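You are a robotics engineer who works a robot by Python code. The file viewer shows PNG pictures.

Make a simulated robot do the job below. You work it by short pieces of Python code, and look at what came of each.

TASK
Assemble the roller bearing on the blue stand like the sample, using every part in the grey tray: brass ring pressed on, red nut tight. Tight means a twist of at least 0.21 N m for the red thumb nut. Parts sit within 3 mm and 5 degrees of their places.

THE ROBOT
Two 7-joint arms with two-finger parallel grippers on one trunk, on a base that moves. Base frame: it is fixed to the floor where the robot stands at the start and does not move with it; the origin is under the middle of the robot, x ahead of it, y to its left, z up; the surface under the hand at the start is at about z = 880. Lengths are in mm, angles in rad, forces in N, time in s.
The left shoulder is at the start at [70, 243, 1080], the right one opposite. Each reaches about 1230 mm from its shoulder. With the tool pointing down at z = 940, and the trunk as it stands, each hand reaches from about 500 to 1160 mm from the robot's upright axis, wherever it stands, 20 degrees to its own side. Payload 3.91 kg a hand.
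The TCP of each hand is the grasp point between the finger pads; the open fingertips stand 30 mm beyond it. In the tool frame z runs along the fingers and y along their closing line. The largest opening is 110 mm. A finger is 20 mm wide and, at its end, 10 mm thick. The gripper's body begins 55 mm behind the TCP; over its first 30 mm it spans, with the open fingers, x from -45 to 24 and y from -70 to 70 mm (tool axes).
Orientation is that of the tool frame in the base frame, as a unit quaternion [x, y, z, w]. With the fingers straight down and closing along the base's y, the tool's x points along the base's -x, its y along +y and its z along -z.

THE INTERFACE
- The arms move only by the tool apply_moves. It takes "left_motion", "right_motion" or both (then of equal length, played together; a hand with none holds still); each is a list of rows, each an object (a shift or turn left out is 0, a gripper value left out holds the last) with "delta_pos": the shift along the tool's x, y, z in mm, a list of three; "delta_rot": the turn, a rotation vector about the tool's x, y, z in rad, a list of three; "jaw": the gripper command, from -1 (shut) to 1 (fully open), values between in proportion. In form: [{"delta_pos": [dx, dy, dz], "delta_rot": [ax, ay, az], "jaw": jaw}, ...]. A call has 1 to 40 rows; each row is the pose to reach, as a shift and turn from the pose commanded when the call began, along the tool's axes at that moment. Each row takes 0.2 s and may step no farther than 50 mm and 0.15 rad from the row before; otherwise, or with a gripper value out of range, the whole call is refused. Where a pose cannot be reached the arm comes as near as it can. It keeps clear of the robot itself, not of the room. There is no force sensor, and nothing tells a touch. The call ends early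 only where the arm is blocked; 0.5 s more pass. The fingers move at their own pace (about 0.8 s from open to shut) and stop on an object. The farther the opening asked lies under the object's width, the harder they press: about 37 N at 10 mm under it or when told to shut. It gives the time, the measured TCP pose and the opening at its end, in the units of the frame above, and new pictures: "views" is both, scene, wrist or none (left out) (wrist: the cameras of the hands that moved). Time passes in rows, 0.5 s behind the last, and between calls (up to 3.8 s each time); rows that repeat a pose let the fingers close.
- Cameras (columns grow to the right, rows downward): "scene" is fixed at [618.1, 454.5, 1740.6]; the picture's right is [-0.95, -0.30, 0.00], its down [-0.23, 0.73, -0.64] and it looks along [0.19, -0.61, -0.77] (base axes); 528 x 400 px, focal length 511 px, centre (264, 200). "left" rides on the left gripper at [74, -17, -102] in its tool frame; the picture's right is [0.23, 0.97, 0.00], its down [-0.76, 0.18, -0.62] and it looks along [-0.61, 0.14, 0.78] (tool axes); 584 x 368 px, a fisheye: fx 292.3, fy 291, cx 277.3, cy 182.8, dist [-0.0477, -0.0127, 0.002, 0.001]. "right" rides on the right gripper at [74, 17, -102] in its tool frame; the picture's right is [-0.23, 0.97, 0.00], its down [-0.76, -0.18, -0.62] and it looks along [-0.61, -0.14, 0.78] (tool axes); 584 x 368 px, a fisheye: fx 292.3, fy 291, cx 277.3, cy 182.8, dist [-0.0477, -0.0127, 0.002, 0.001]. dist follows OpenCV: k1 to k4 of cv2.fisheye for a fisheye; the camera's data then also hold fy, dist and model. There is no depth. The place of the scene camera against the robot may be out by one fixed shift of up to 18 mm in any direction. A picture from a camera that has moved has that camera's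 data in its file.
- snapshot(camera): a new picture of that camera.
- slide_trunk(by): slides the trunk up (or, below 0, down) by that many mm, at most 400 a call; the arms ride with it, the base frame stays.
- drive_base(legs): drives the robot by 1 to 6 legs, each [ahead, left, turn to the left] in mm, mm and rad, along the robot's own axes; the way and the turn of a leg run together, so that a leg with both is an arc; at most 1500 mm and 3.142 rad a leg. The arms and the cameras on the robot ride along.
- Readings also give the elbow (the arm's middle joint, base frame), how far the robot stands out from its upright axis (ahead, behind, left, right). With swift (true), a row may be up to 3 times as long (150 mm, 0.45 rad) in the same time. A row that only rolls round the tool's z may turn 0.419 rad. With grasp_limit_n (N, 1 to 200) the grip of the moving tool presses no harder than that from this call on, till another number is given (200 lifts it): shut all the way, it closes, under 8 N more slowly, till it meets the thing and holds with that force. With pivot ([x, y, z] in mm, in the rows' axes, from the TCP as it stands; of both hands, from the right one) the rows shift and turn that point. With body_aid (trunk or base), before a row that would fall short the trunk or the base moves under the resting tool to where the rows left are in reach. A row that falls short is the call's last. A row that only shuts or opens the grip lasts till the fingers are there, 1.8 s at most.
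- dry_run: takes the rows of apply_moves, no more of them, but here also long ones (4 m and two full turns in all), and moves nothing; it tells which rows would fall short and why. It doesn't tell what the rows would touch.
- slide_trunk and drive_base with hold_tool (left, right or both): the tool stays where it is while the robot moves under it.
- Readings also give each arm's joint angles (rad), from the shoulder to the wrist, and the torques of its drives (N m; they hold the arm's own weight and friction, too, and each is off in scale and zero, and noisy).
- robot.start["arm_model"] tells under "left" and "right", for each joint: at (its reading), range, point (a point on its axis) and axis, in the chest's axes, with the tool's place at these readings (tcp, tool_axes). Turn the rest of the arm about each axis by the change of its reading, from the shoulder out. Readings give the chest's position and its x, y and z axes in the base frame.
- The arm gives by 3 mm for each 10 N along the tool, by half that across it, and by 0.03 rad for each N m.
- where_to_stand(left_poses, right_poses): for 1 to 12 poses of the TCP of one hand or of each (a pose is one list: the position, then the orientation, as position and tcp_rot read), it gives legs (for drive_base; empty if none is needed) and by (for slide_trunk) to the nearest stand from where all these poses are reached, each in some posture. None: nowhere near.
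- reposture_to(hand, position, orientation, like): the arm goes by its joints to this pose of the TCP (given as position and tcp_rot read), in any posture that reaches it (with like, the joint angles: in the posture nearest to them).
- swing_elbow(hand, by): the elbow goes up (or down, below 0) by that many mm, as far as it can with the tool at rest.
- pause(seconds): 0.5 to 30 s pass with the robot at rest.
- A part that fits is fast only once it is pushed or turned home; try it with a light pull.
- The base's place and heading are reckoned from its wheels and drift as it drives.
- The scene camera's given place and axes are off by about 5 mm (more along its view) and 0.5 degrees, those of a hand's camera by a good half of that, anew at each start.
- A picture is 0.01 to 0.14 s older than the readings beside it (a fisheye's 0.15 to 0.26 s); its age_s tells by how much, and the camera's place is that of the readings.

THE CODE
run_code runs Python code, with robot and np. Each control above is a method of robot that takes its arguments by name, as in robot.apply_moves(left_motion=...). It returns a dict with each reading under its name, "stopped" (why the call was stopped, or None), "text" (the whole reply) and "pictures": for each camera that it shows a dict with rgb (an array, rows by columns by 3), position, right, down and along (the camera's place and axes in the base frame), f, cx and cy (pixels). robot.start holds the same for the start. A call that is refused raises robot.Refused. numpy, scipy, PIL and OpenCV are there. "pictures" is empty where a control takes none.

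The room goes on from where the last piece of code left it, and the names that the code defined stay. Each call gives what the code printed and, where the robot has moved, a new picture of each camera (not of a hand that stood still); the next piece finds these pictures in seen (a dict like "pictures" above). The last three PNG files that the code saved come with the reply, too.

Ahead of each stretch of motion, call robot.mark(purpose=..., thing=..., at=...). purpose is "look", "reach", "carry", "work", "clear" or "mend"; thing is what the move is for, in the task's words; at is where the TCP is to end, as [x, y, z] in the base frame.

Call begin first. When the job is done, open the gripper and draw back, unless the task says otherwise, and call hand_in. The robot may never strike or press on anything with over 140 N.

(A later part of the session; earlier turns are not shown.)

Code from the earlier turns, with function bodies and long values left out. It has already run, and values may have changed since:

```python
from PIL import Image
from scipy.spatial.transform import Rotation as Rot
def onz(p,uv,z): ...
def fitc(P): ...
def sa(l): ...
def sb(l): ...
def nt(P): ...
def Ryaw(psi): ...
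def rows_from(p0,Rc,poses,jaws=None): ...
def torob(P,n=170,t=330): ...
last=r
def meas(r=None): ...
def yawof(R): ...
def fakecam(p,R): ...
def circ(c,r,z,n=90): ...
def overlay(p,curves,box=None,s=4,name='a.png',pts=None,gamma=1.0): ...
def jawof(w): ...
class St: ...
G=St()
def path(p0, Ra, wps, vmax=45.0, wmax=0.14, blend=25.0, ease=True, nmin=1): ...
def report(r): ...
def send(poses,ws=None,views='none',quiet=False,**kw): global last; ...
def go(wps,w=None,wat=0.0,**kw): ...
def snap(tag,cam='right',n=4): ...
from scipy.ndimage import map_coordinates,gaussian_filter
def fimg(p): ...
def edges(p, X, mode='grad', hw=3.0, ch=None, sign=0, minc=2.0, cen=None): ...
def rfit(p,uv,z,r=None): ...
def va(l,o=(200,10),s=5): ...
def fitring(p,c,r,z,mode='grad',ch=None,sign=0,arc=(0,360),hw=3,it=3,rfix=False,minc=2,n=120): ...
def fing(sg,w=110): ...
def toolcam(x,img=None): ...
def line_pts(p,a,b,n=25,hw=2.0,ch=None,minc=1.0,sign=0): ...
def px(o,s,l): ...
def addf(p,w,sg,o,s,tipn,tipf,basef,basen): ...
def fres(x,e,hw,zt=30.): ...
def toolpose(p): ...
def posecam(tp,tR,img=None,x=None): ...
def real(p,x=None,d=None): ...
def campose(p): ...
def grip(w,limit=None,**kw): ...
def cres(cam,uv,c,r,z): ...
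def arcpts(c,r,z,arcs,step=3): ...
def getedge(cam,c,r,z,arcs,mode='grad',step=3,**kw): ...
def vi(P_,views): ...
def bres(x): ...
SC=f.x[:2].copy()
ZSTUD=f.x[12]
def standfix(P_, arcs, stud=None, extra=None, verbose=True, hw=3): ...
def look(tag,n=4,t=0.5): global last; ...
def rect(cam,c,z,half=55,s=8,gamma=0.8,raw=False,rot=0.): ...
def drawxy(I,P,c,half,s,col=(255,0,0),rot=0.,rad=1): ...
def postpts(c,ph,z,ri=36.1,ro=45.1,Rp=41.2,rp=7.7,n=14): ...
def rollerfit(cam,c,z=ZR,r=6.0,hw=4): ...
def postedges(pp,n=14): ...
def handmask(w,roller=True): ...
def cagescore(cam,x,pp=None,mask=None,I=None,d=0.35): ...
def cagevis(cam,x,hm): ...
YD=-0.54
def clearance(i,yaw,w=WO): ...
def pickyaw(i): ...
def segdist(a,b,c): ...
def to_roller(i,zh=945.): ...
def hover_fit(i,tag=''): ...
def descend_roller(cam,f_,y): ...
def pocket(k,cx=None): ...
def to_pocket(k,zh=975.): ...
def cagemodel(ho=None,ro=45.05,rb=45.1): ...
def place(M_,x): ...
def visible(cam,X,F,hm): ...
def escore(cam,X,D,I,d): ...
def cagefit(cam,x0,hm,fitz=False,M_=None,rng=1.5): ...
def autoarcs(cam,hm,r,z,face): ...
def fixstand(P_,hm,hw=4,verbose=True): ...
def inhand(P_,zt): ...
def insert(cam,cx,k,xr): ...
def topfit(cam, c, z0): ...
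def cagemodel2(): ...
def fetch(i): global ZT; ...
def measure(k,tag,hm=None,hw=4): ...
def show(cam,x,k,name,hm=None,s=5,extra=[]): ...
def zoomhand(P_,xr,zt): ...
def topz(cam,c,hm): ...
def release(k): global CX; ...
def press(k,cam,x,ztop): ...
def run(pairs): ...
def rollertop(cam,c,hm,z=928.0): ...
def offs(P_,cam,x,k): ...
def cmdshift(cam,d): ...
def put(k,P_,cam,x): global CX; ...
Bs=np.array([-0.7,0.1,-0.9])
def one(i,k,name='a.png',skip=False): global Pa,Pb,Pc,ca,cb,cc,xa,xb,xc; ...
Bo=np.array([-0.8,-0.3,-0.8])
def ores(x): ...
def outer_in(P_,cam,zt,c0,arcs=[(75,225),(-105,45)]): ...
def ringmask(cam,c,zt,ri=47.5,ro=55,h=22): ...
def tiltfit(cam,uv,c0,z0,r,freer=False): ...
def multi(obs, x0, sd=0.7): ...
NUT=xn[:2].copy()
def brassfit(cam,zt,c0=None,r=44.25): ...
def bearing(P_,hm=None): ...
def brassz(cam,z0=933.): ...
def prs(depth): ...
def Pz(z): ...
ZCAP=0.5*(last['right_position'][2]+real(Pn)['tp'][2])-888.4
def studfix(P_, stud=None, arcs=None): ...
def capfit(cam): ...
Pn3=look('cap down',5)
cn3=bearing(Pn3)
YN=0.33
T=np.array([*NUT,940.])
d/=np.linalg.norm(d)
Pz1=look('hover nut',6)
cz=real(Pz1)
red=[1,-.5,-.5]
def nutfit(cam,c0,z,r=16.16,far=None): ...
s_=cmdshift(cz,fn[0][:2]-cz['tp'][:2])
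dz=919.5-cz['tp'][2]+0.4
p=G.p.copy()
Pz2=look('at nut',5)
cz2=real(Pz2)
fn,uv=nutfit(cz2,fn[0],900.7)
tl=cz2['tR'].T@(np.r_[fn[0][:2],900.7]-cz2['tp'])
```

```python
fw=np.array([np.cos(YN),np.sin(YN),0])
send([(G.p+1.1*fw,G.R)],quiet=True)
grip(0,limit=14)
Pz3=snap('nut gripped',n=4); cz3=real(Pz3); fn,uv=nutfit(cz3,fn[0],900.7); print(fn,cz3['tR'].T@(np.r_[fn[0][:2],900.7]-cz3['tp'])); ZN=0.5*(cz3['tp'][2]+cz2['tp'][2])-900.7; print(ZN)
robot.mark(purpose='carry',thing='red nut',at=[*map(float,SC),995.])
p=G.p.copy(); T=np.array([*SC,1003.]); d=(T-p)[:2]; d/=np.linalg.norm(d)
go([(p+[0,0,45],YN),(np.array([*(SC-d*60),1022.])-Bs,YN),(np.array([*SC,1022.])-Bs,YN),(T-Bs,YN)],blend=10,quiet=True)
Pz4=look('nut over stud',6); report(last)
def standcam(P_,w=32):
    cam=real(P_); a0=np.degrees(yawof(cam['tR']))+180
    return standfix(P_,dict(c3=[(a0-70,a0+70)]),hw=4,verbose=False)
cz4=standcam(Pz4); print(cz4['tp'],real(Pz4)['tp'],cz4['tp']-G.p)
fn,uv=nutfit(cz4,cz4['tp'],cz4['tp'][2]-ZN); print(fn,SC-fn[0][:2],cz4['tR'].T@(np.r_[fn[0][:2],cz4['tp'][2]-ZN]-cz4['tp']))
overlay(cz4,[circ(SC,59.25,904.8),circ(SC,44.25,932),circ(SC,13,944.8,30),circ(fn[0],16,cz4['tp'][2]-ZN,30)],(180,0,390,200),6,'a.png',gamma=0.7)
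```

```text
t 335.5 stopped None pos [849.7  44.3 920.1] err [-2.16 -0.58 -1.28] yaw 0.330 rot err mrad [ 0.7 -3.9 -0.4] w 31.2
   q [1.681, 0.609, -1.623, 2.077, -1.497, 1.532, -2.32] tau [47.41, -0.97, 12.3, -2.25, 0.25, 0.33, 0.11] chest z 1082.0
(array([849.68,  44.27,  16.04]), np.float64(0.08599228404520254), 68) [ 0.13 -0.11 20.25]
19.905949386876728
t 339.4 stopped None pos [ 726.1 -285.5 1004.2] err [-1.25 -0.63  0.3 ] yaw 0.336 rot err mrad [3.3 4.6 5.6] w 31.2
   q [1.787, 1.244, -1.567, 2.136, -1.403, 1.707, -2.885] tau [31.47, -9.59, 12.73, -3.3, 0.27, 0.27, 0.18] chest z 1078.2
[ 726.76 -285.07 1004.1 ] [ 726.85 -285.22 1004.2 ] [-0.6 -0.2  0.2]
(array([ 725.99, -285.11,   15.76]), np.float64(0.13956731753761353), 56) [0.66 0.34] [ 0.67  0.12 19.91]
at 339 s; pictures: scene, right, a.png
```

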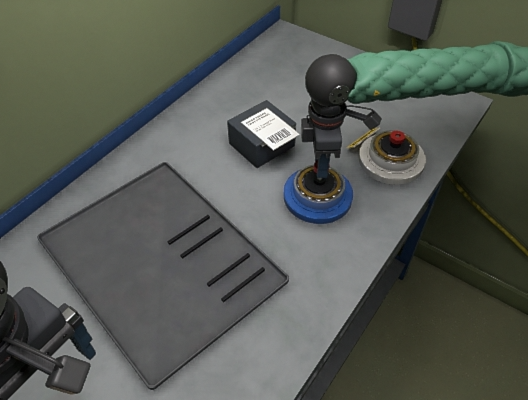

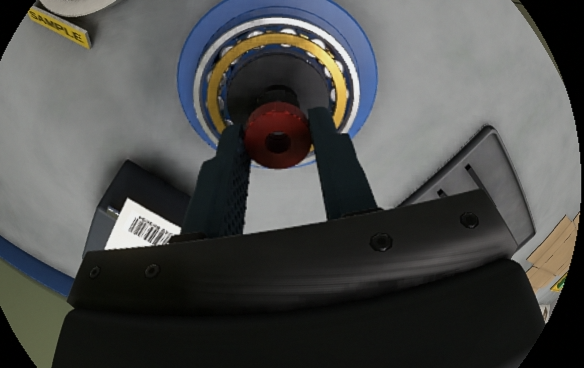

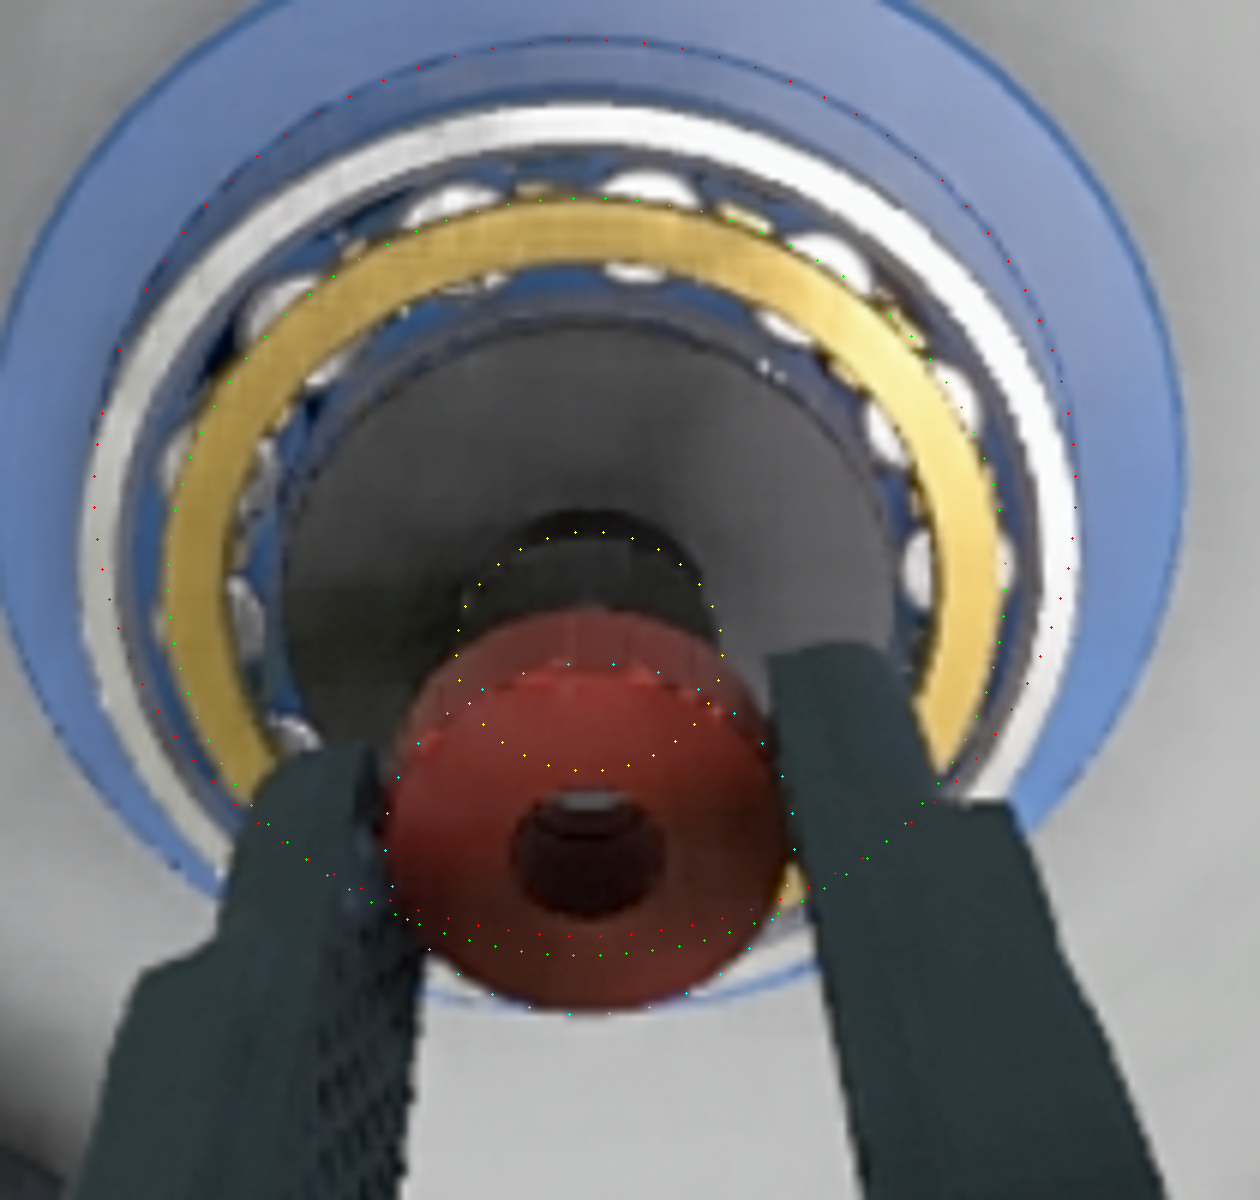

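```python
def nutlook(tag,n=4):
    P_=look(tag,n); c_=standcam(P_); zt=c_['tp'][2]-ZN
    a0=np.degrees(yawof(c_['tR'])); uv=getedge(c_,c_['tp'],16.05,zt,[(a0-45,a0+45)],ch=red,sign=-1,hw=7)
    Q=onz(c_,uv,zt); tl=(Q-c_['tp'])@c_['tR']; xs=tl[:,0]+np.sqrt(np.maximum(16.05**2-tl[:,1]**2,0))
    print(tag,'tp',c_['tp'],'-cmd',c_['tp']-G.p,'read z',last['right_position'][2],'nut x in hand %.2f'%np.median(xs),'j7',last['right_joint angles'][6],'tau',last['right_joint torques'],'yawerr %.1f'%(1e3*np.angle(np.exp(1j*(yawof(meas()[1])-yawof(G.R))))),'w',last['right_width'])
    return P_,c_
_=nutlook('hover')
p=G.p+[0.35,0.35,0]
send([(p+[0,0,-z],G.R) for z in(1.5,4,6.5,9,11)],quiet=True)
Pz5,cz5=nutlook('on')
overlay(cz5,[],(200,40,370,200),6,'a.png',gamma=0.6)
```

```text
hover tp [ 726.82 -285.09 1004.06] -cmd [-0.53 -0.22  0.16] read z 1004.2 nut x in hand 0.93 j7 -2.885 tau [33.3, -9.51, 13.12, -1.96, 0.28, 0.19, 0.09] yawerr 5.6 w 31.2
on tp [ 726.87 -284.23  991.53] -cmd [-0.83  0.29 -1.37] read z 990.6 nut x in hand 0.15 j7 -2.883 tau [32.59, -8.64, 11.61, -2.75, 0.2, 0.28, 0.11] yawerr 5.6 w 31.2
at 342 s; pictures: scene, right, a.png
```

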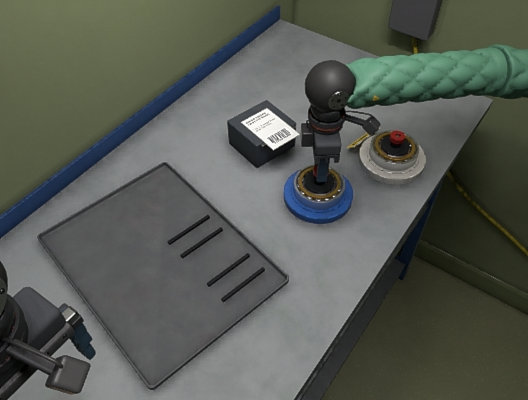

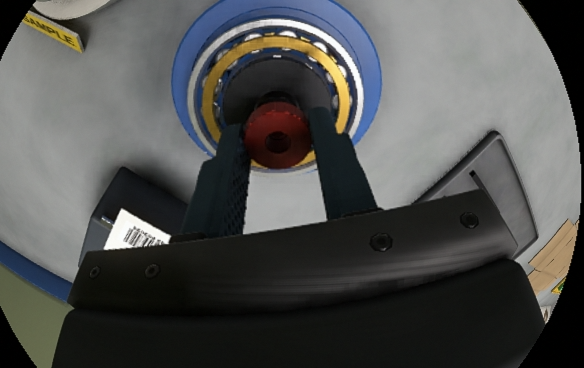

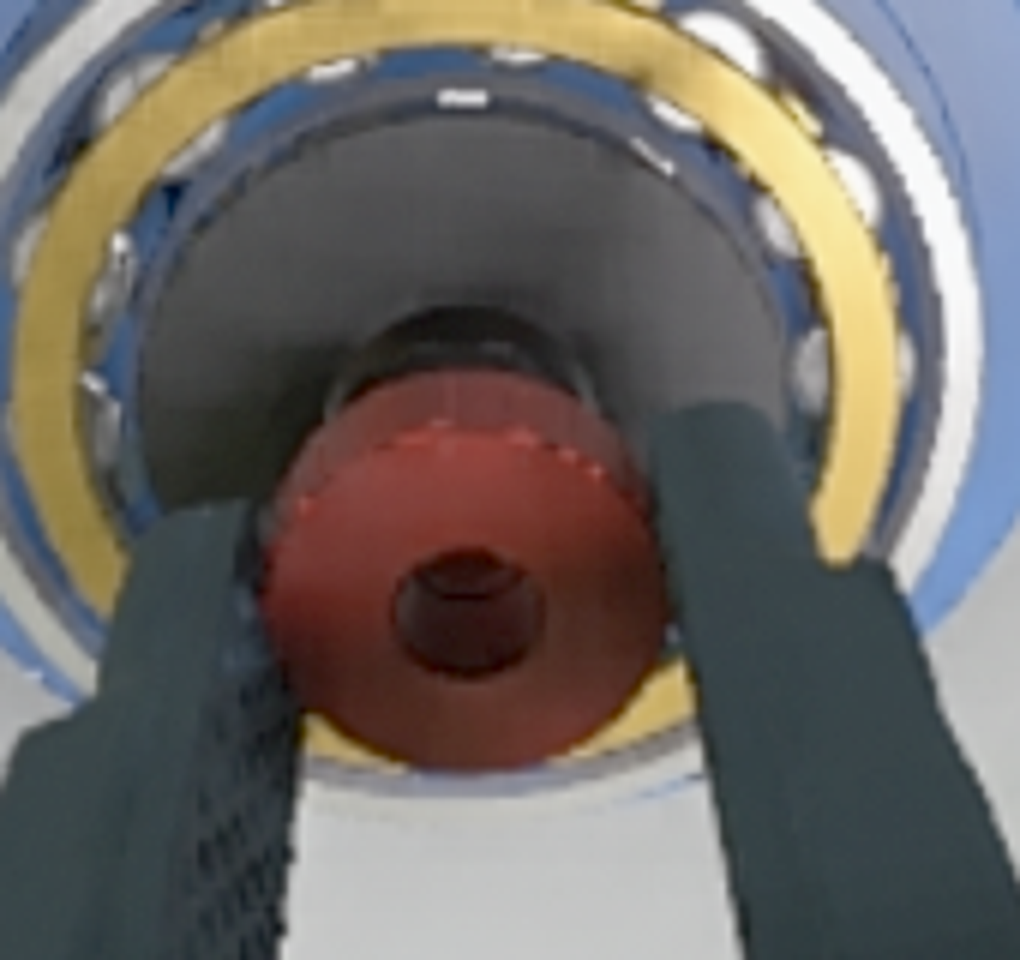

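```python
p=G.p.copy()
send([(p+[0,0,-z],G.R) for z in(2,3.8,5)],quiet=True)
Pz6,cz6=nutlook('on2')
overlay(cz6,[],(200,40,370,200),6,'a.png',gamma=0.6)
```

```text
on2 tp [ 727.48 -284.56  987.99] -cmd [-0.22 -0.04  0.09] read z 987.4 nut x in hand -1.23 j7 -2.883 tau [31.26, -10.54, 10.88, -2.18, 0.65, 0.01, 0.22] yawerr 3.6 w 31.1
at 343 s; pictures: scene, right, a.png
```

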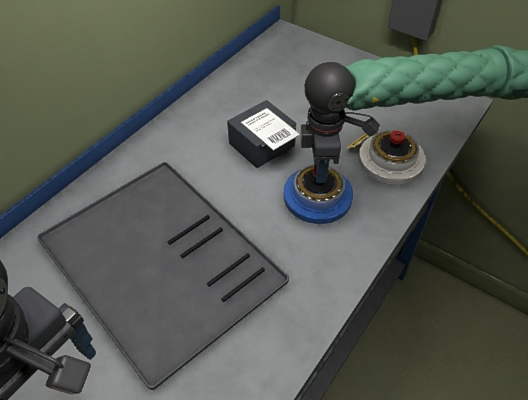

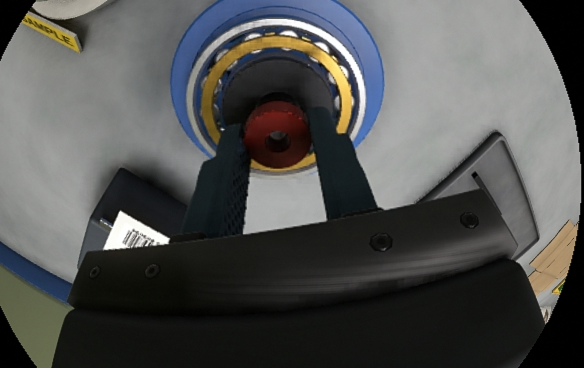

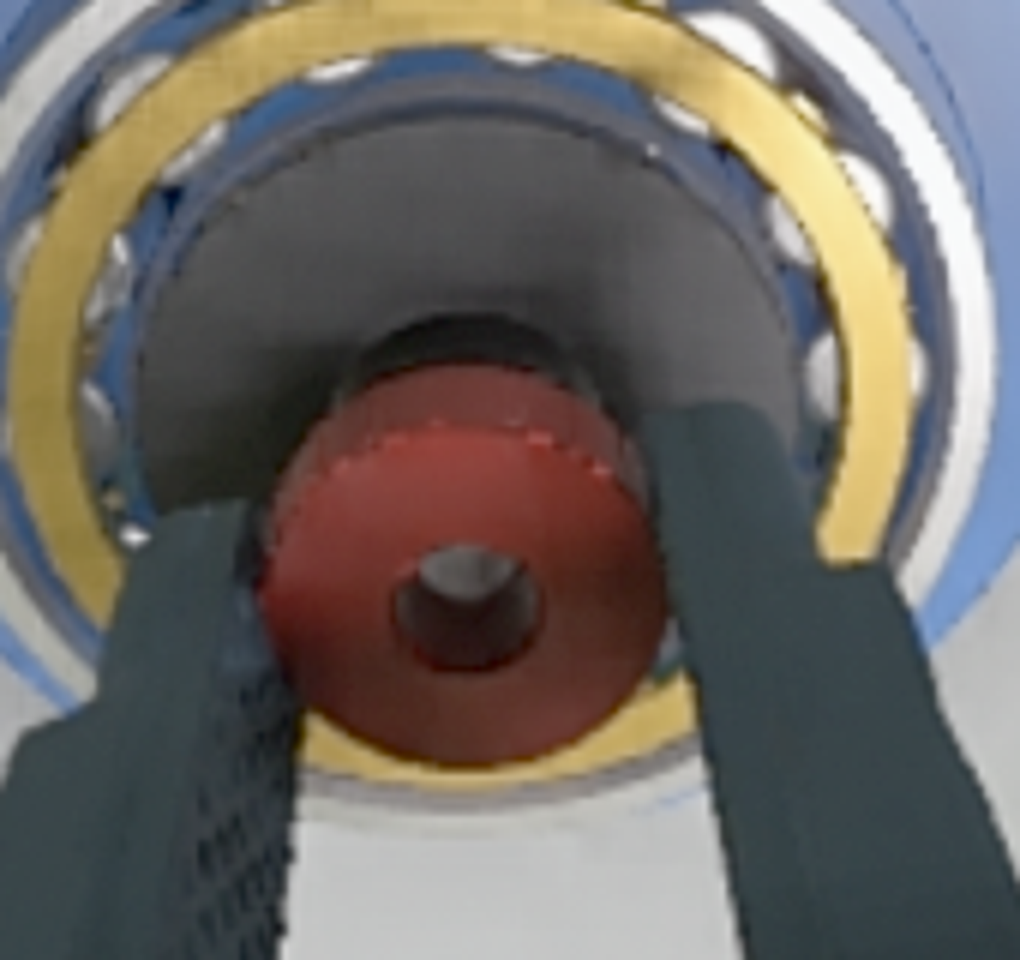

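```python
def roll(ang,dz=0.,w=None,step=0.41,**kw):
    global last
    n=int(np.ceil(abs(ang)/step)); wts=np.ones(n+1 if n>3 else n)
    if n>3: wts[0]=0.55; wts[-1]=0.45
    fr=np.cumsum(wts)/wts.sum()
    def rows(dz):
        o=[]
        for f_ in fr:
            r_={'delta_rot':[0,0,float(ang*f_)]}
            if dz: r_['delta_pos']=[0,0,float(dz*f_)]
            if w is not None: r_['jaw']=jawof(w)
            o.append(r_)
        return o
    try: r=robot.apply_moves(right_motion=rows(dz),**kw)
    except robot.Refused as e:
        print('refused:',e); dz=0.; r=robot.apply_moves(right_motion=rows(0.),**kw)
    last=r; G.p=G.p+G.R[:,2]*dz; G.R=G.R@Rot.from_rotvec([0,0,ang]).as_matrix()
    if r['stopped']: print(r['text']); raise RuntimeError('stopped')
    return r
def nuttop(cam,z0):
    # height of the nut's top from its hole and rim, with the centre on the stud's axis
    I=gaussian_filter(fimg(cam),(0.5,0.5,0)); a0=yawof(cam['tR']); a=a0+np.radians(np.arange(0,360,8)); e=np.c_[np.cos(a),np.sin(a),np.zeros(len(a))]
    far=np.cos(a-a0)>0.62; near=np.cos(a-a0)<-0.62
    zs=np.arange(z0-7,z0+7,0.1); sc=[escore(cam,np.vstack([np.r_[SC,z]+e*5.9,np.r_[SC,z]+e[far]*16.05]),np.vstack([e,e[far]]),I,0.3) for z in zs]
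    return round(float(zs[int(np.argmax(sc))]),1)
print(nuttop(cz5,970),nuttop(cz6,968))
robot.mark(purpose='work',thing='red nut',at=[*map(float,SC),983.])
roll(2.88,dz=0.7)
Pt1,ct1=nutlook('half'); print('nut top',nuttop(ct1,967))
overlay(ct1,[],(200,40,370,200),6,'a.png',gamma=0.6)
```

```text
971.5 968.2
half tp [ 727.62 -284.26  986.67] -cmd [-0.08  0.26 -0.53] read z 986.1 nut x in hand -3.48 j7 -0.005 tau [30.41, -8.4, 12.82, -2.06, 0.33, 0.48, 0.06] yawerr 1.3 w 30.3
nut top 967.4
at 347 s; pictures: scene, right, a.png
```

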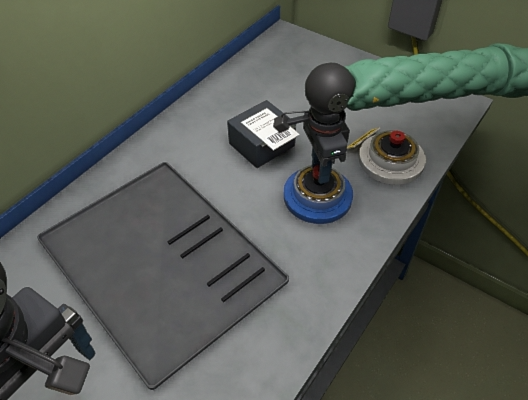

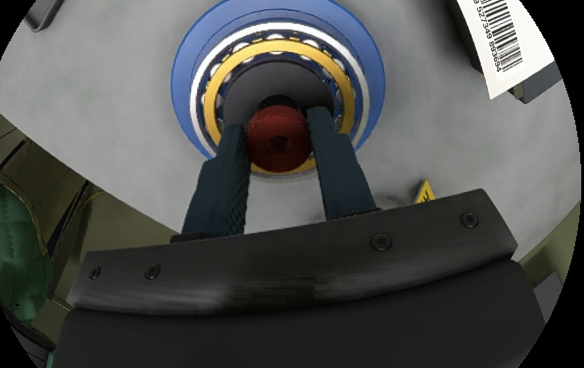

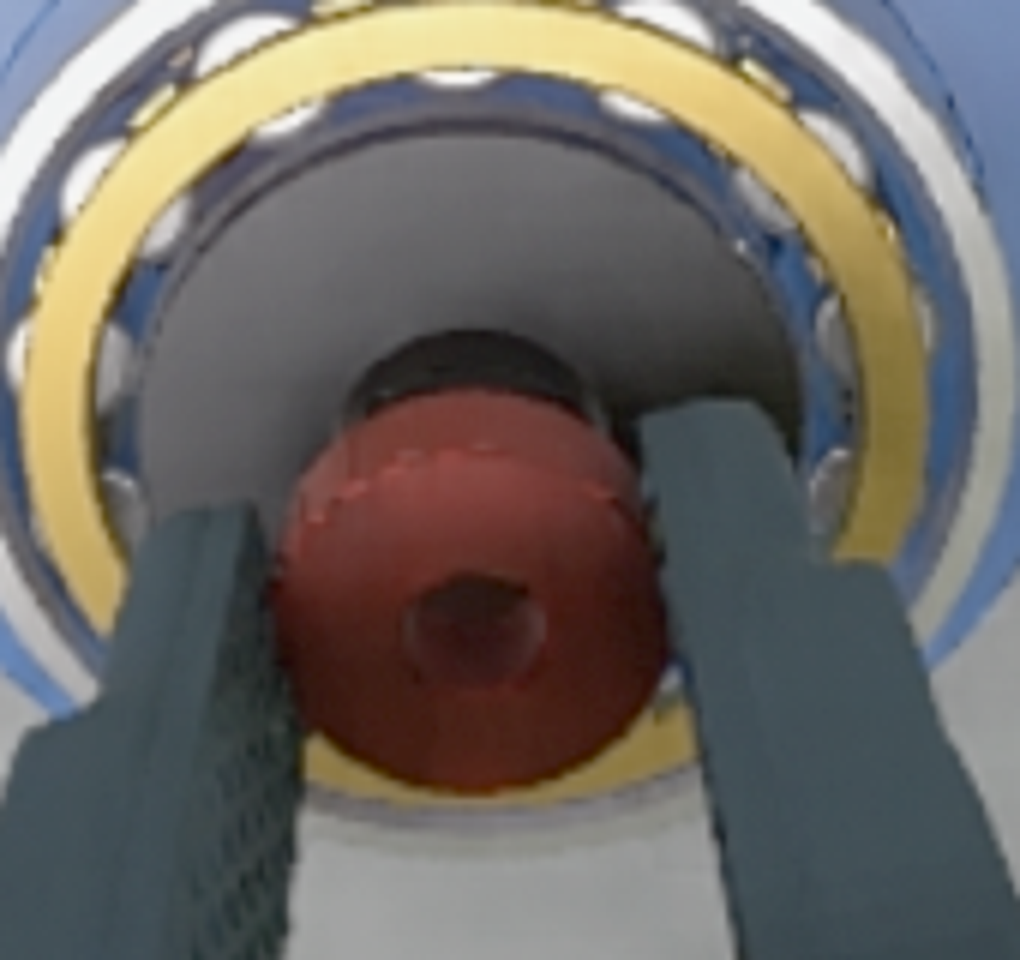

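```python
def roll(ang,dz=0.,w=None,step=0.41,dxy=(0,0),**kw):
    global last
    n=int(np.ceil(abs(ang)/step)); wts=np.ones(n+1 if n>3 else n)
    if n>3: wts[0]=0.55; wts[-1]=0.45
    fr=np.cumsum(wts)/wts.sum(); D=np.array([dxy[0],dxy[1],-dz],float); Dt=G.R.T@D
    o=[]
    for f_ in fr:
        r_={'delta_rot':[0,0,float(ang*f_)],'delta_pos':(Dt*min(f_,1)).tolist()}
        if w is not None: r_['jaw']=jawof(w)
        o.append(r_)
    r=robot.apply_moves(right_motion=o,**kw)
    last=r; G.p=G.p+D; G.R=G.R@Rot.from_rotvec([0,0,ang]).as_matrix()
    if r['stopped']: print(r['text']); raise RuntimeError('stopped')
    return r
roll(2.88,dz=0.9,dxy=(-0.7,-0.4))
Pt2,ct2=nutlook('full'); print('nut top',nuttop(ct2,966))
overlay(ct2,[],(200,40,370,200),6,'a.png',gamma=0.6)
```

```text
full tp [ 725.91 -285.5   986.23] -cmd [-1.09 -0.58 -0.07] read z 985.8 nut x in hand -3.54 j7 2.875 tau [30.77, -14.5, 11.95, -2.74, 0.65, -0.31, 0.47] yawerr -1.9 w 30.3
nut top 967.3
at 349 s; pictures: scene, right, a.png
```

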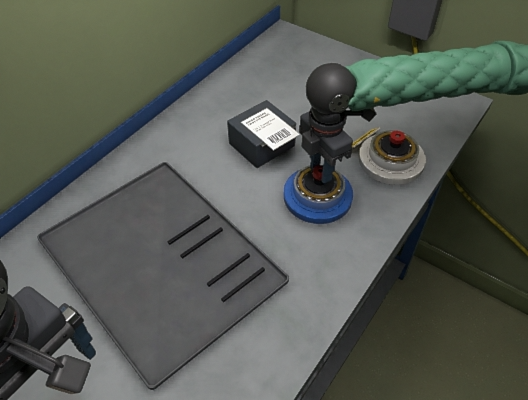

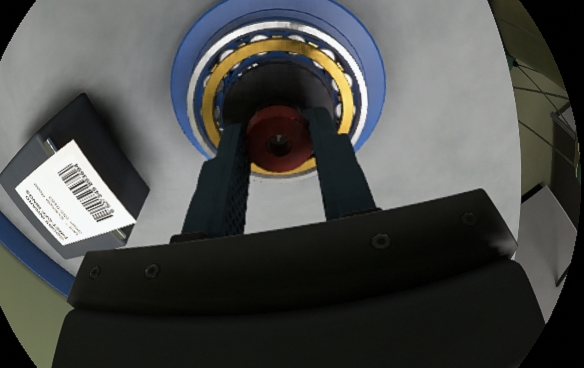

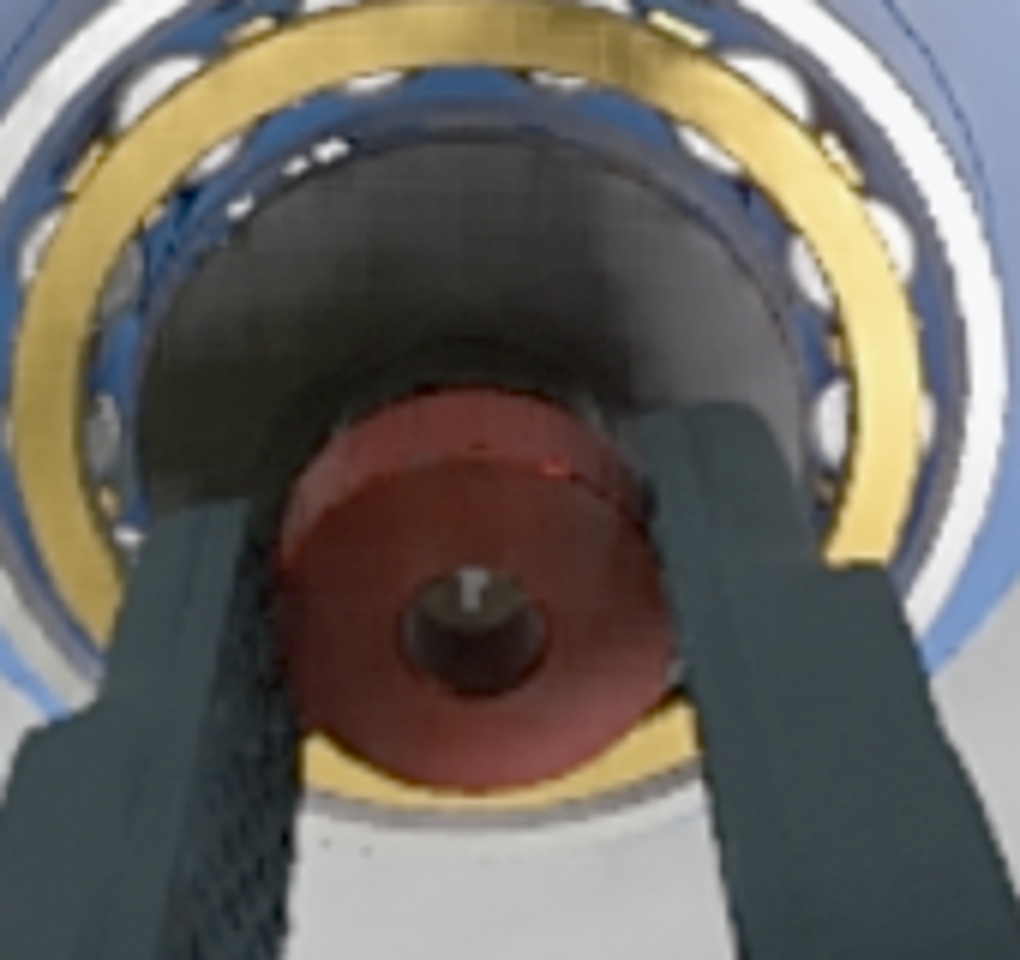

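```python
def tau7(n=3):
    global last
    v=[last['right_joint torques'][6]]
    for i in range(n-1): last=robot.pause(seconds=0.5); v.append(last['right_joint torques'][6])
    return np.array(v)
def rewind(ang,F):
    grip(40,quiet=True); t0=last['right_joint torques'][6]
    roll(-ang,dxy=np.array([727.25,-284.9])-G.p[:2],w=40)
    P_=look('open',5); c_=standcam(P_); zt=nuttop(c_,966)
    print('open: tp',c_['tp'],'nut top',zt,'tau7 at end (open) %.2f, at start %.2f'%(t0,last['right_joint torques'][6]))
    grip(0,limit=F,quiet=True); print('  w',last['right_width'],'tau7',last['right_joint torques'][6])
    return P_,c_
Po1,co1=rewind(5.76,14)
roll(5.76,dz=1.3); print('tau7',last['right_joint torques'][6])
Pt3,ct3=nutlook('full2'); print('nut top',nuttop(ct3,966))
Image.fromarray(np.hstack([overlay(c_,[],(235,90,325,185),7,None,gamma=0.6) for c_ in(co1,ct3)])).save('a.png')
```

```text
open: tp [ 726.12 -284.94  984.72] nut top 966.9 tau7 at end (open) 0.18, at start 0.33
  w 30.7 tau7 0.08
tau7 0.06
full2 tp [ 726.22 -284.95  983.6 ] -cmd [-1.03 -0.05 -1.4 ] read z 983.4 nut x in hand -4.21 j7 2.876 tau [31.88, -10.05, 12.14, -0.72, 0.93, 0.67, 0.23] yawerr 0.7 w 30.6
nut top 965.9
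at 360 s; pictures: scene, a.png
```

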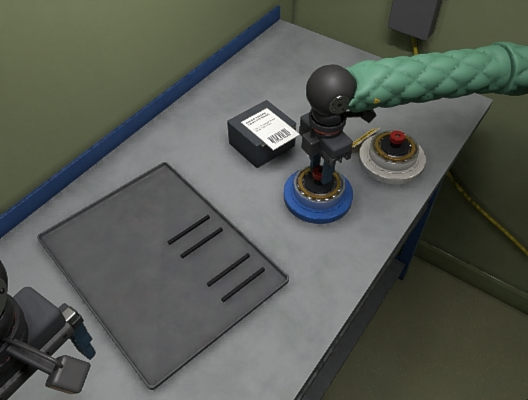

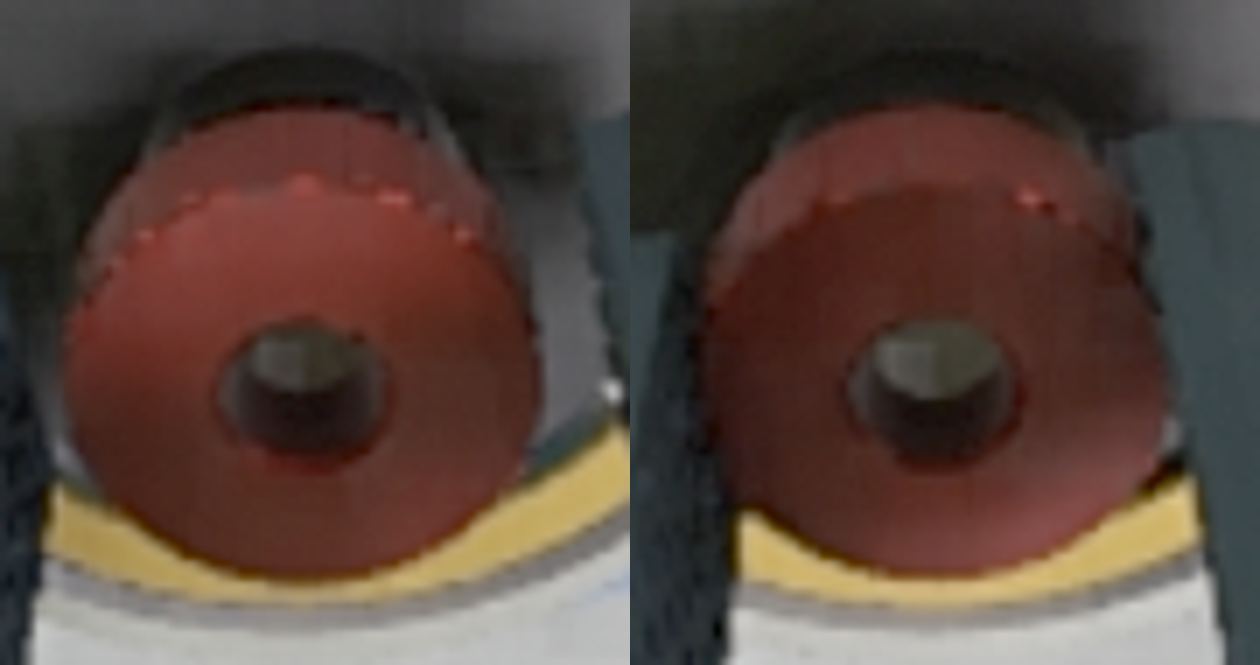

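```python
def stroke(parts,ang=5.76,dz=1.1):
    for i in range(parts):
        roll(ang/parts,dz=dz/parts); t=last['right_joint torques'][6]
        ye=1e3*np.angle(np.exp(1j*(yawof(meas()[1])-yawof(G.R))))
        print('  j7',last['right_joint angles'][6],'tau7',t,'yawerr %.1f'%ye,'w',last['right_width'],'z',last['right_position'][2])
        if t>0.42:
            v=tau7(3); print('   tau7 again',v)
            if v.mean()>0.42: return True
    return False
Po2,co2=rewind(5.76,14)
hit=stroke(2)
Pt4,ct4=nutlook('full3'); print('nut top',nuttop(ct4,965),hit)
Image.fromarray(np.hstack([overlay(c_,[],(235,90,325,185),7,None,gamma=0.6) for c_ in(co2,ct4)])).save('a.png')
```

```text
open: tp [ 725.8  -284.57  984.2 ] nut top 966.0 tau7 at end (open) 0.23, at start 0.24
  w 30.5 tau7 0.22
  j7 -0.005 tau7 0.15 yawerr 1.3 w 30.5 z 982.5
  j7 2.876 tau7 0.11 yawerr -1.9 w 30.5 z 981.9
full3 tp [ 726.16 -285.09  982.46] -cmd [-1.09 -0.19 -1.44] read z 981.9 nut x in hand -1.34 j7 2.876 tau [30.85, -13.85, 12.5, -4.12, 0.07, -0.22, 0.2] yawerr -3.7 w 30.5
nut top 964.5 False
at 372 s; pictures: scene, a.png
```

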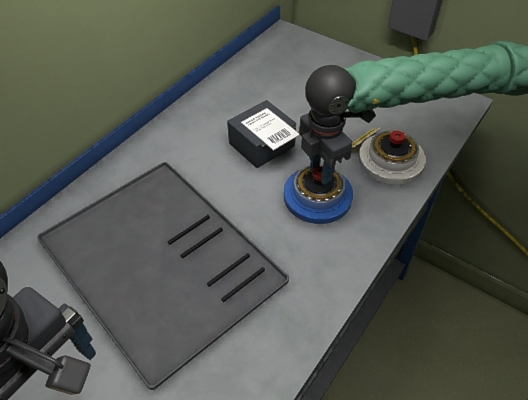

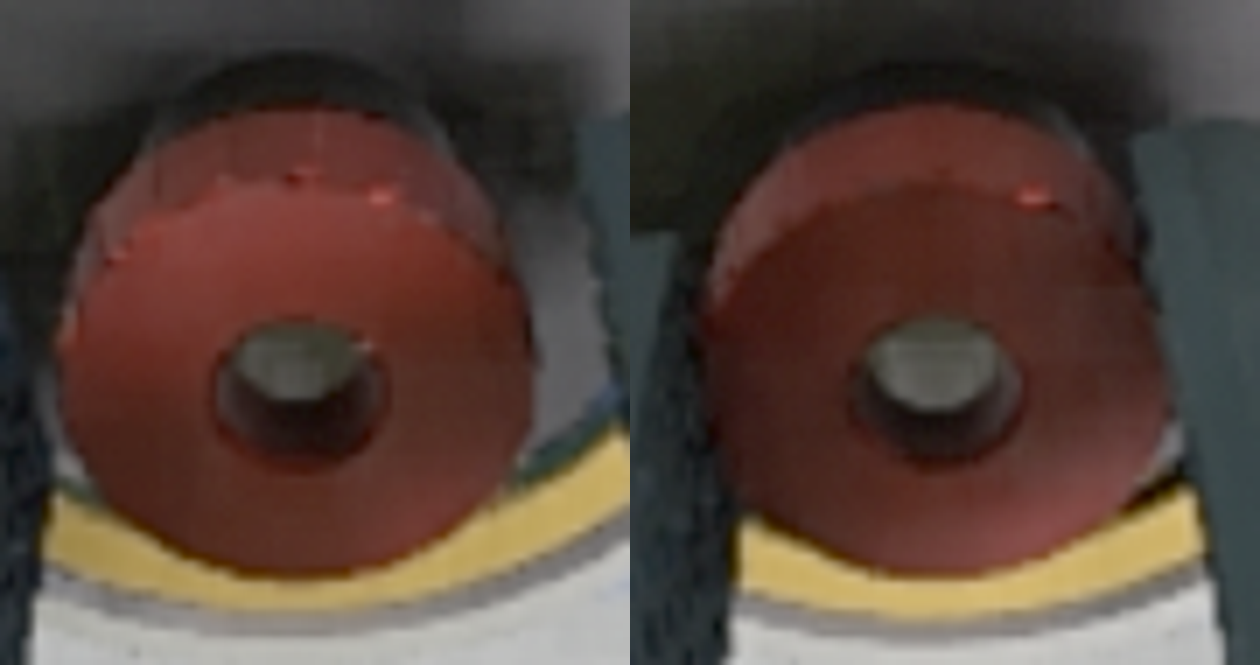

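```python
Po3,co3=rewind(5.76,14)
hit=stroke(4)
Pt5,ct5=nutlook('full4'); print('nut top',nuttop(ct5,964),hit)
Image.fromarray(np.hstack([overlay(c_,[],(235,90,325,185),7,None,gamma=0.6) for c_ in(co3,ct5)])).save('a.png')
```

```text
open: tp [ 726.27 -285.58  982.63] nut top 964.4 tau7 at end (open) 0.09, at start 0.26
  w 30.3 tau7 0.15
  j7 -1.438 tau7 0.01 yawerr -2.7 w 30.3 z 981.3
  j7 0.002 tau7 0.28 yawerr -1.2 w 30.3 z 981.0
  j7 1.435 tau7 0.17 yawerr -1.0 w 30.3 z 980.6
  j7 2.873 tau7 -0.1 yawerr 2.6 w 30.3 z 979.1
full4 tp [ 726.66 -284.71  980.06] -cmd [-0.59  0.19 -2.74] read z 979.1 nut x in hand -1.38 j7 2.875 tau [32.69, -12.02, 13.17, -4.28, -0.17, -0.23, 0.18] yawerr 0.7 w 30.3
nut top 962.6 False
at 384 s; pictures: scene, a.png
```

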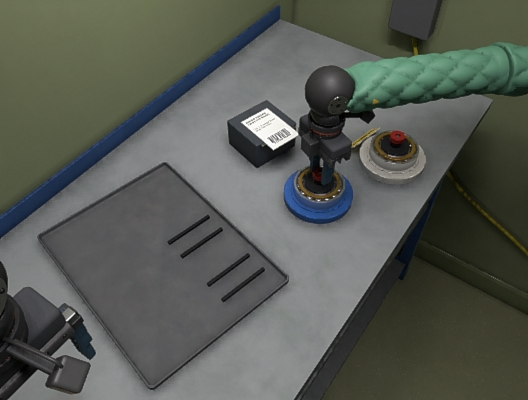

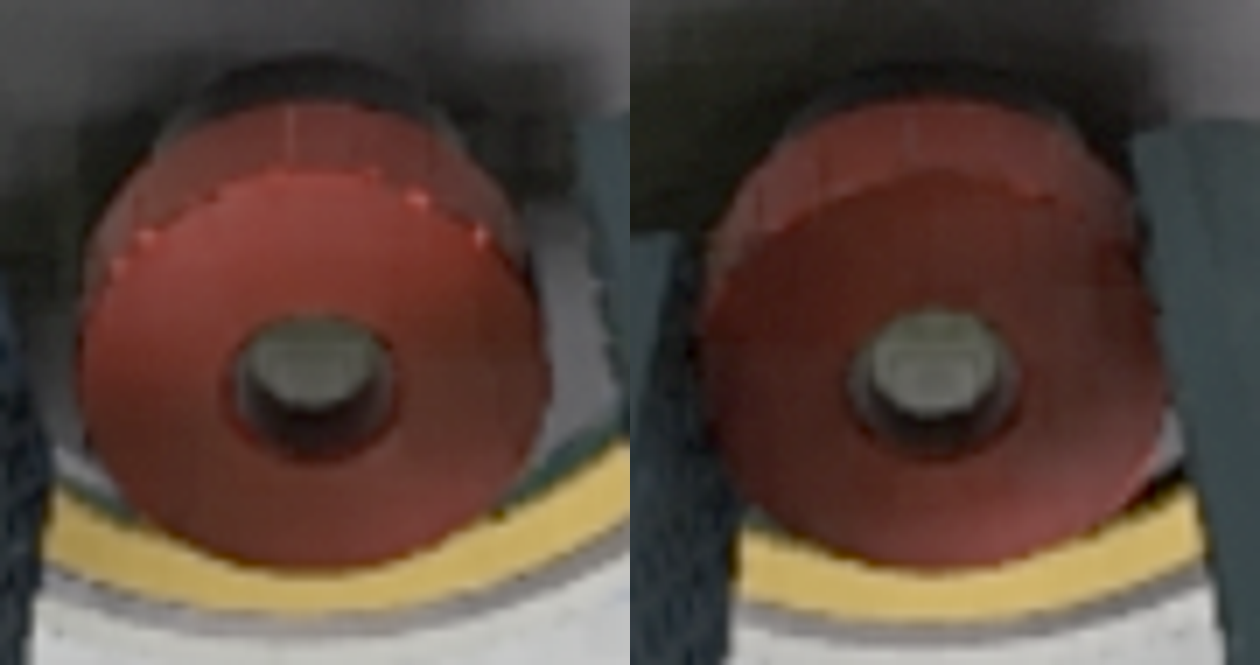

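```python
Po4,co4=rewind(5.76,14)
hit=stroke(6,dz=1.4)
Pt6,ct6=nutlook('full5'); print('nut top',nuttop(ct6,962),hit)
Image.fromarray(np.hstack([overlay(c_,[],(235,90,325,185),7,None,gamma=0.6) for c_ in(co4,ct6)])).save('a.png')
```

```text
open: tp [ 726.23 -284.6   981.44] nut top 963.0 tau7 at end (open) 0.20, at start 0.22
  w 30.4 tau7 0.32
  j7 -1.922 tau7 0.08 yawerr 3.6 w 30.4 z 980.8
  j7 -0.962 tau7 0.24 yawerr -0.6 w 30.4 z 980.6
  j7 -0.005 tau7 0.24 yawerr 5.1 w 31.0 z 980.5
  j7 0.958 tau7 0.11 yawerr 2.3 w 31.4 z 980.2
  j7 1.916 tau7 -0.02 yawerr 3.0 w 31.3 z 979.8
  j7 2.873 tau7 0.4 yawerr 5.2 w 30.7 z 980.8
full5 tp [ 727.12 -284.13  980.92] -cmd [-0.13  0.77 -0.48] read z 980.8 nut x in hand 0.24 j7 2.873 tau [32.45, -8.46, 11.3, -2.69, 0.55, 0.82, 0.26] yawerr 5.2 w 30.3
nut top 963.2 False
at 398 s; pictures: scene, a.png
```

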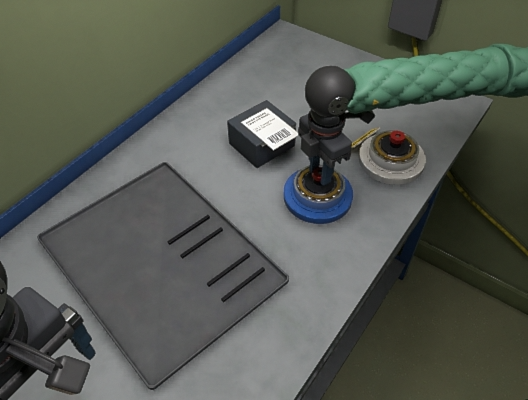

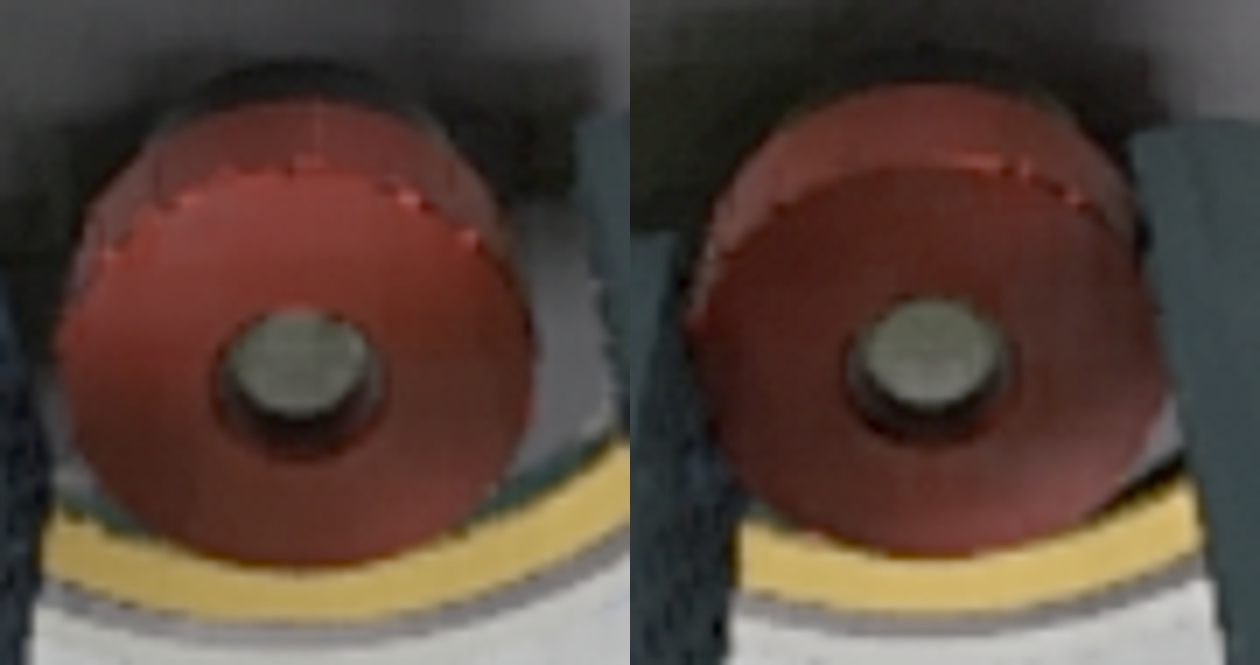

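```python
def yawerr(): return 1e3*np.angle(np.exp(1j*(yawof(meas()[1])-yawof(G.R))))
grip(40,quiet=True); roll(-1.2,w=40,dxy=np.array([727.25,-284.8])-G.p[:2])
b=tau7(5); j0=last['right_joint angles'][6]; print('open: tau7',b,b.mean().round(2),'j7',j0,'yawerr %.1f'%yawerr())
grip(0,limit=26,quiet=True); v=tau7(3); print('gripped: tau7',v,v.mean().round(2),'j7',last['right_joint angles'][6],'w',last['right_width'],'yawerr %.1f'%yawerr())
Pf0=snap('tight0',n=5); tot=0
for i in range(2):
    roll(0.1); tot+=0.1; v=tau7(4); print('turned %.2f: tau7'%tot,v,v.mean().round(2),'j7 lag %.3f'%(j0+tot-last['right_joint angles'][6]),'w',last['right_width'],'yawerr %.1f'%yawerr())
    if v.mean()-0.19>0.33: break
Pf1=snap('tight1',n=5)
Image.fromarray(np.hstack([overlay(c_,[],(235,90,325,185),7,None,gamma=0.6) for c_ in(Pf0,Pf1)])).save('a.png')
```

```text
open: tau7 [0.18 0.14 0.08 0.37 0.32] 0.22 j7 1.681 yawerr 0.0
gripped: tau7 [ 0.3   0.02 -0.1 ] 0.07 j7 1.684 w 30.6 yawerr -5.5
turned 0.10: tau7 [0.47 0.29 0.33 0.22] 0.33 j7 lag 0.006 w 30.1 yawerr 4.6
turned 0.20: tau7 [0.61 0.41 0.45 0.53] 0.5 j7 lag 0.013 w 30.2 yawerr 11.4
at 408 s; pictures: scene, right, a.png
```

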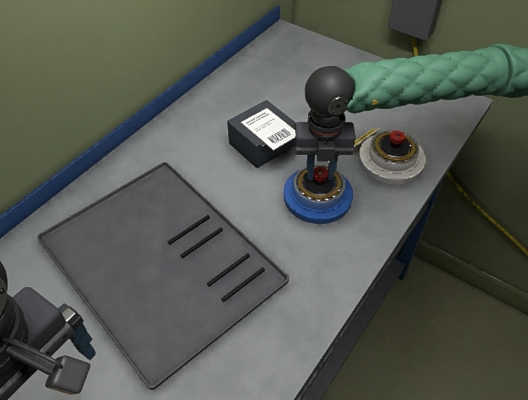

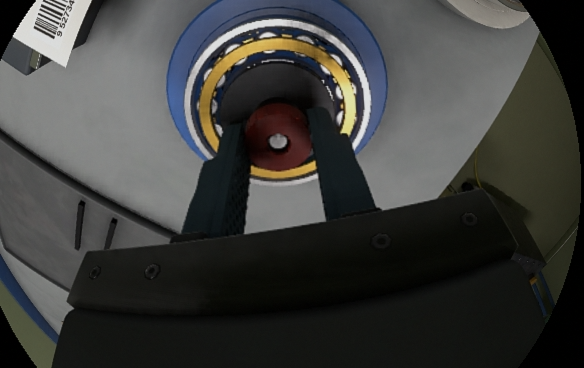

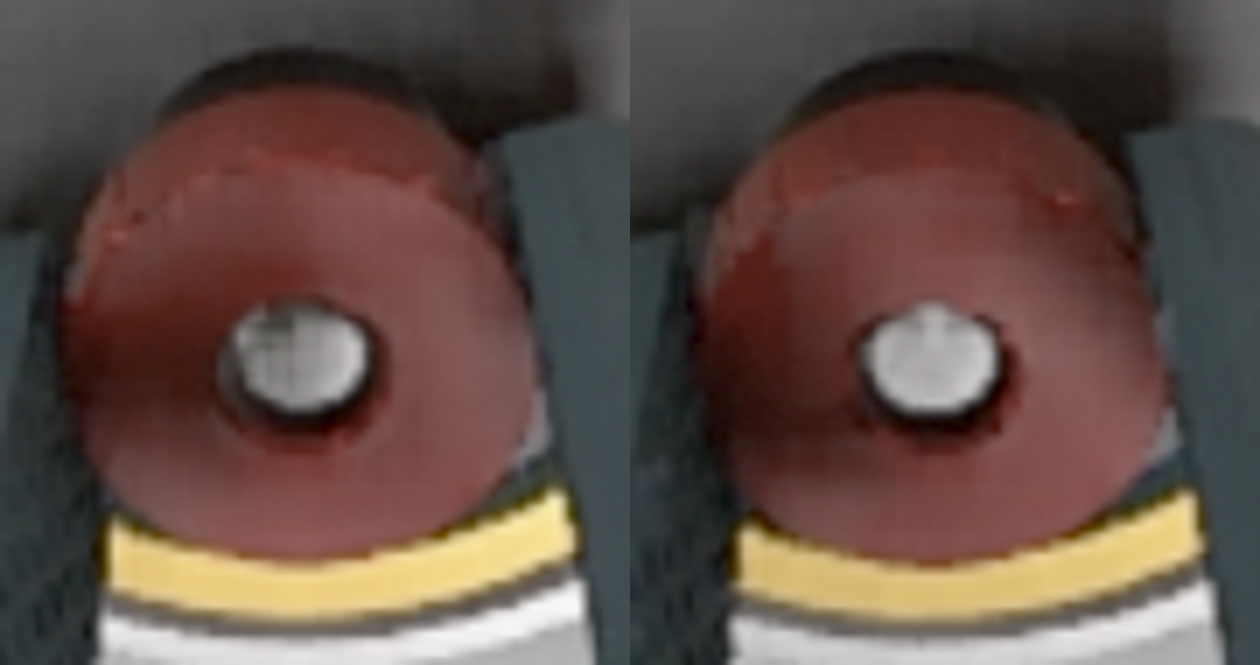

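```python
roll(0.07); tot+=0.07; v=tau7(5); print('turned %.2f: tau7'%tot,v,v.mean().round(2),'j7 lag %.3f'%(j0+tot-last['right_joint angles'][6]),'w',last['right_width'],'yawerr %.1f'%yawerr())
```

```text
turned 0.27: tau7 [0.29 0.31 0.45 0.24 0.27] 0.31 j7 lag 0.010 w 30.6 yawerr 5.8
at 411 s; pictures: scene, right
```

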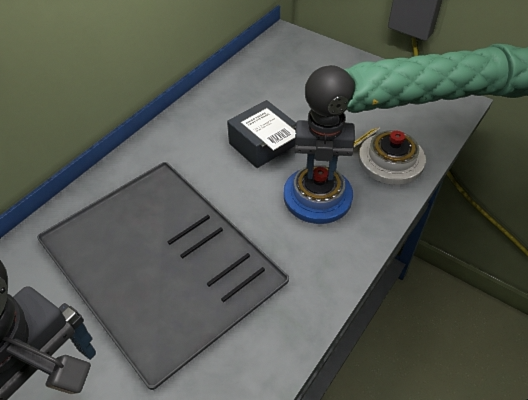

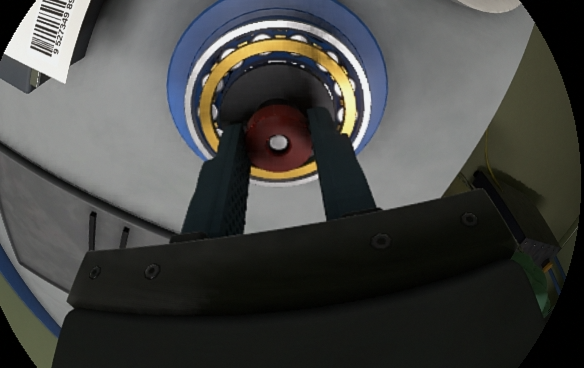

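```python
grip(0,limit=200,quiet=True); print('w',last['right_width'],last['right_joint torques'][6])
for i in range(4):
    roll(0.07); tot+=0.07; v=tau7(4); print('turned %.2f: tau7'%tot,v,v.mean().round(2),'j7 lag %.3f'%(j0+tot-last['right_joint angles'][6]),'w',last['right_width'],'yawerr %.1f'%yawerr())
    if v.mean()-0.19>0.36: break
```

```text
w 30.4 0.31
turned 0.34: tau7 [0.71 0.51 0.46 0.39] 0.52 j7 lag 0.016 w 30.5 yawerr 13.3
turned 0.41: tau7 [0.47 0.48 0.28 0.19] 0.36 j7 lag 0.011 w 30.8 yawerr 8.2
turned 0.48: tau7 [0.38 0.4  0.44 0.22] 0.36 j7 lag 0.011 w 30.8 yawerr 7.5
turned 0.55: tau7 [0.35 0.35 0.45 0.22] 0.34 j7 lag 0.014 w 30.4 yawerr 11.0
at 420 s; pictures: scene, right
```

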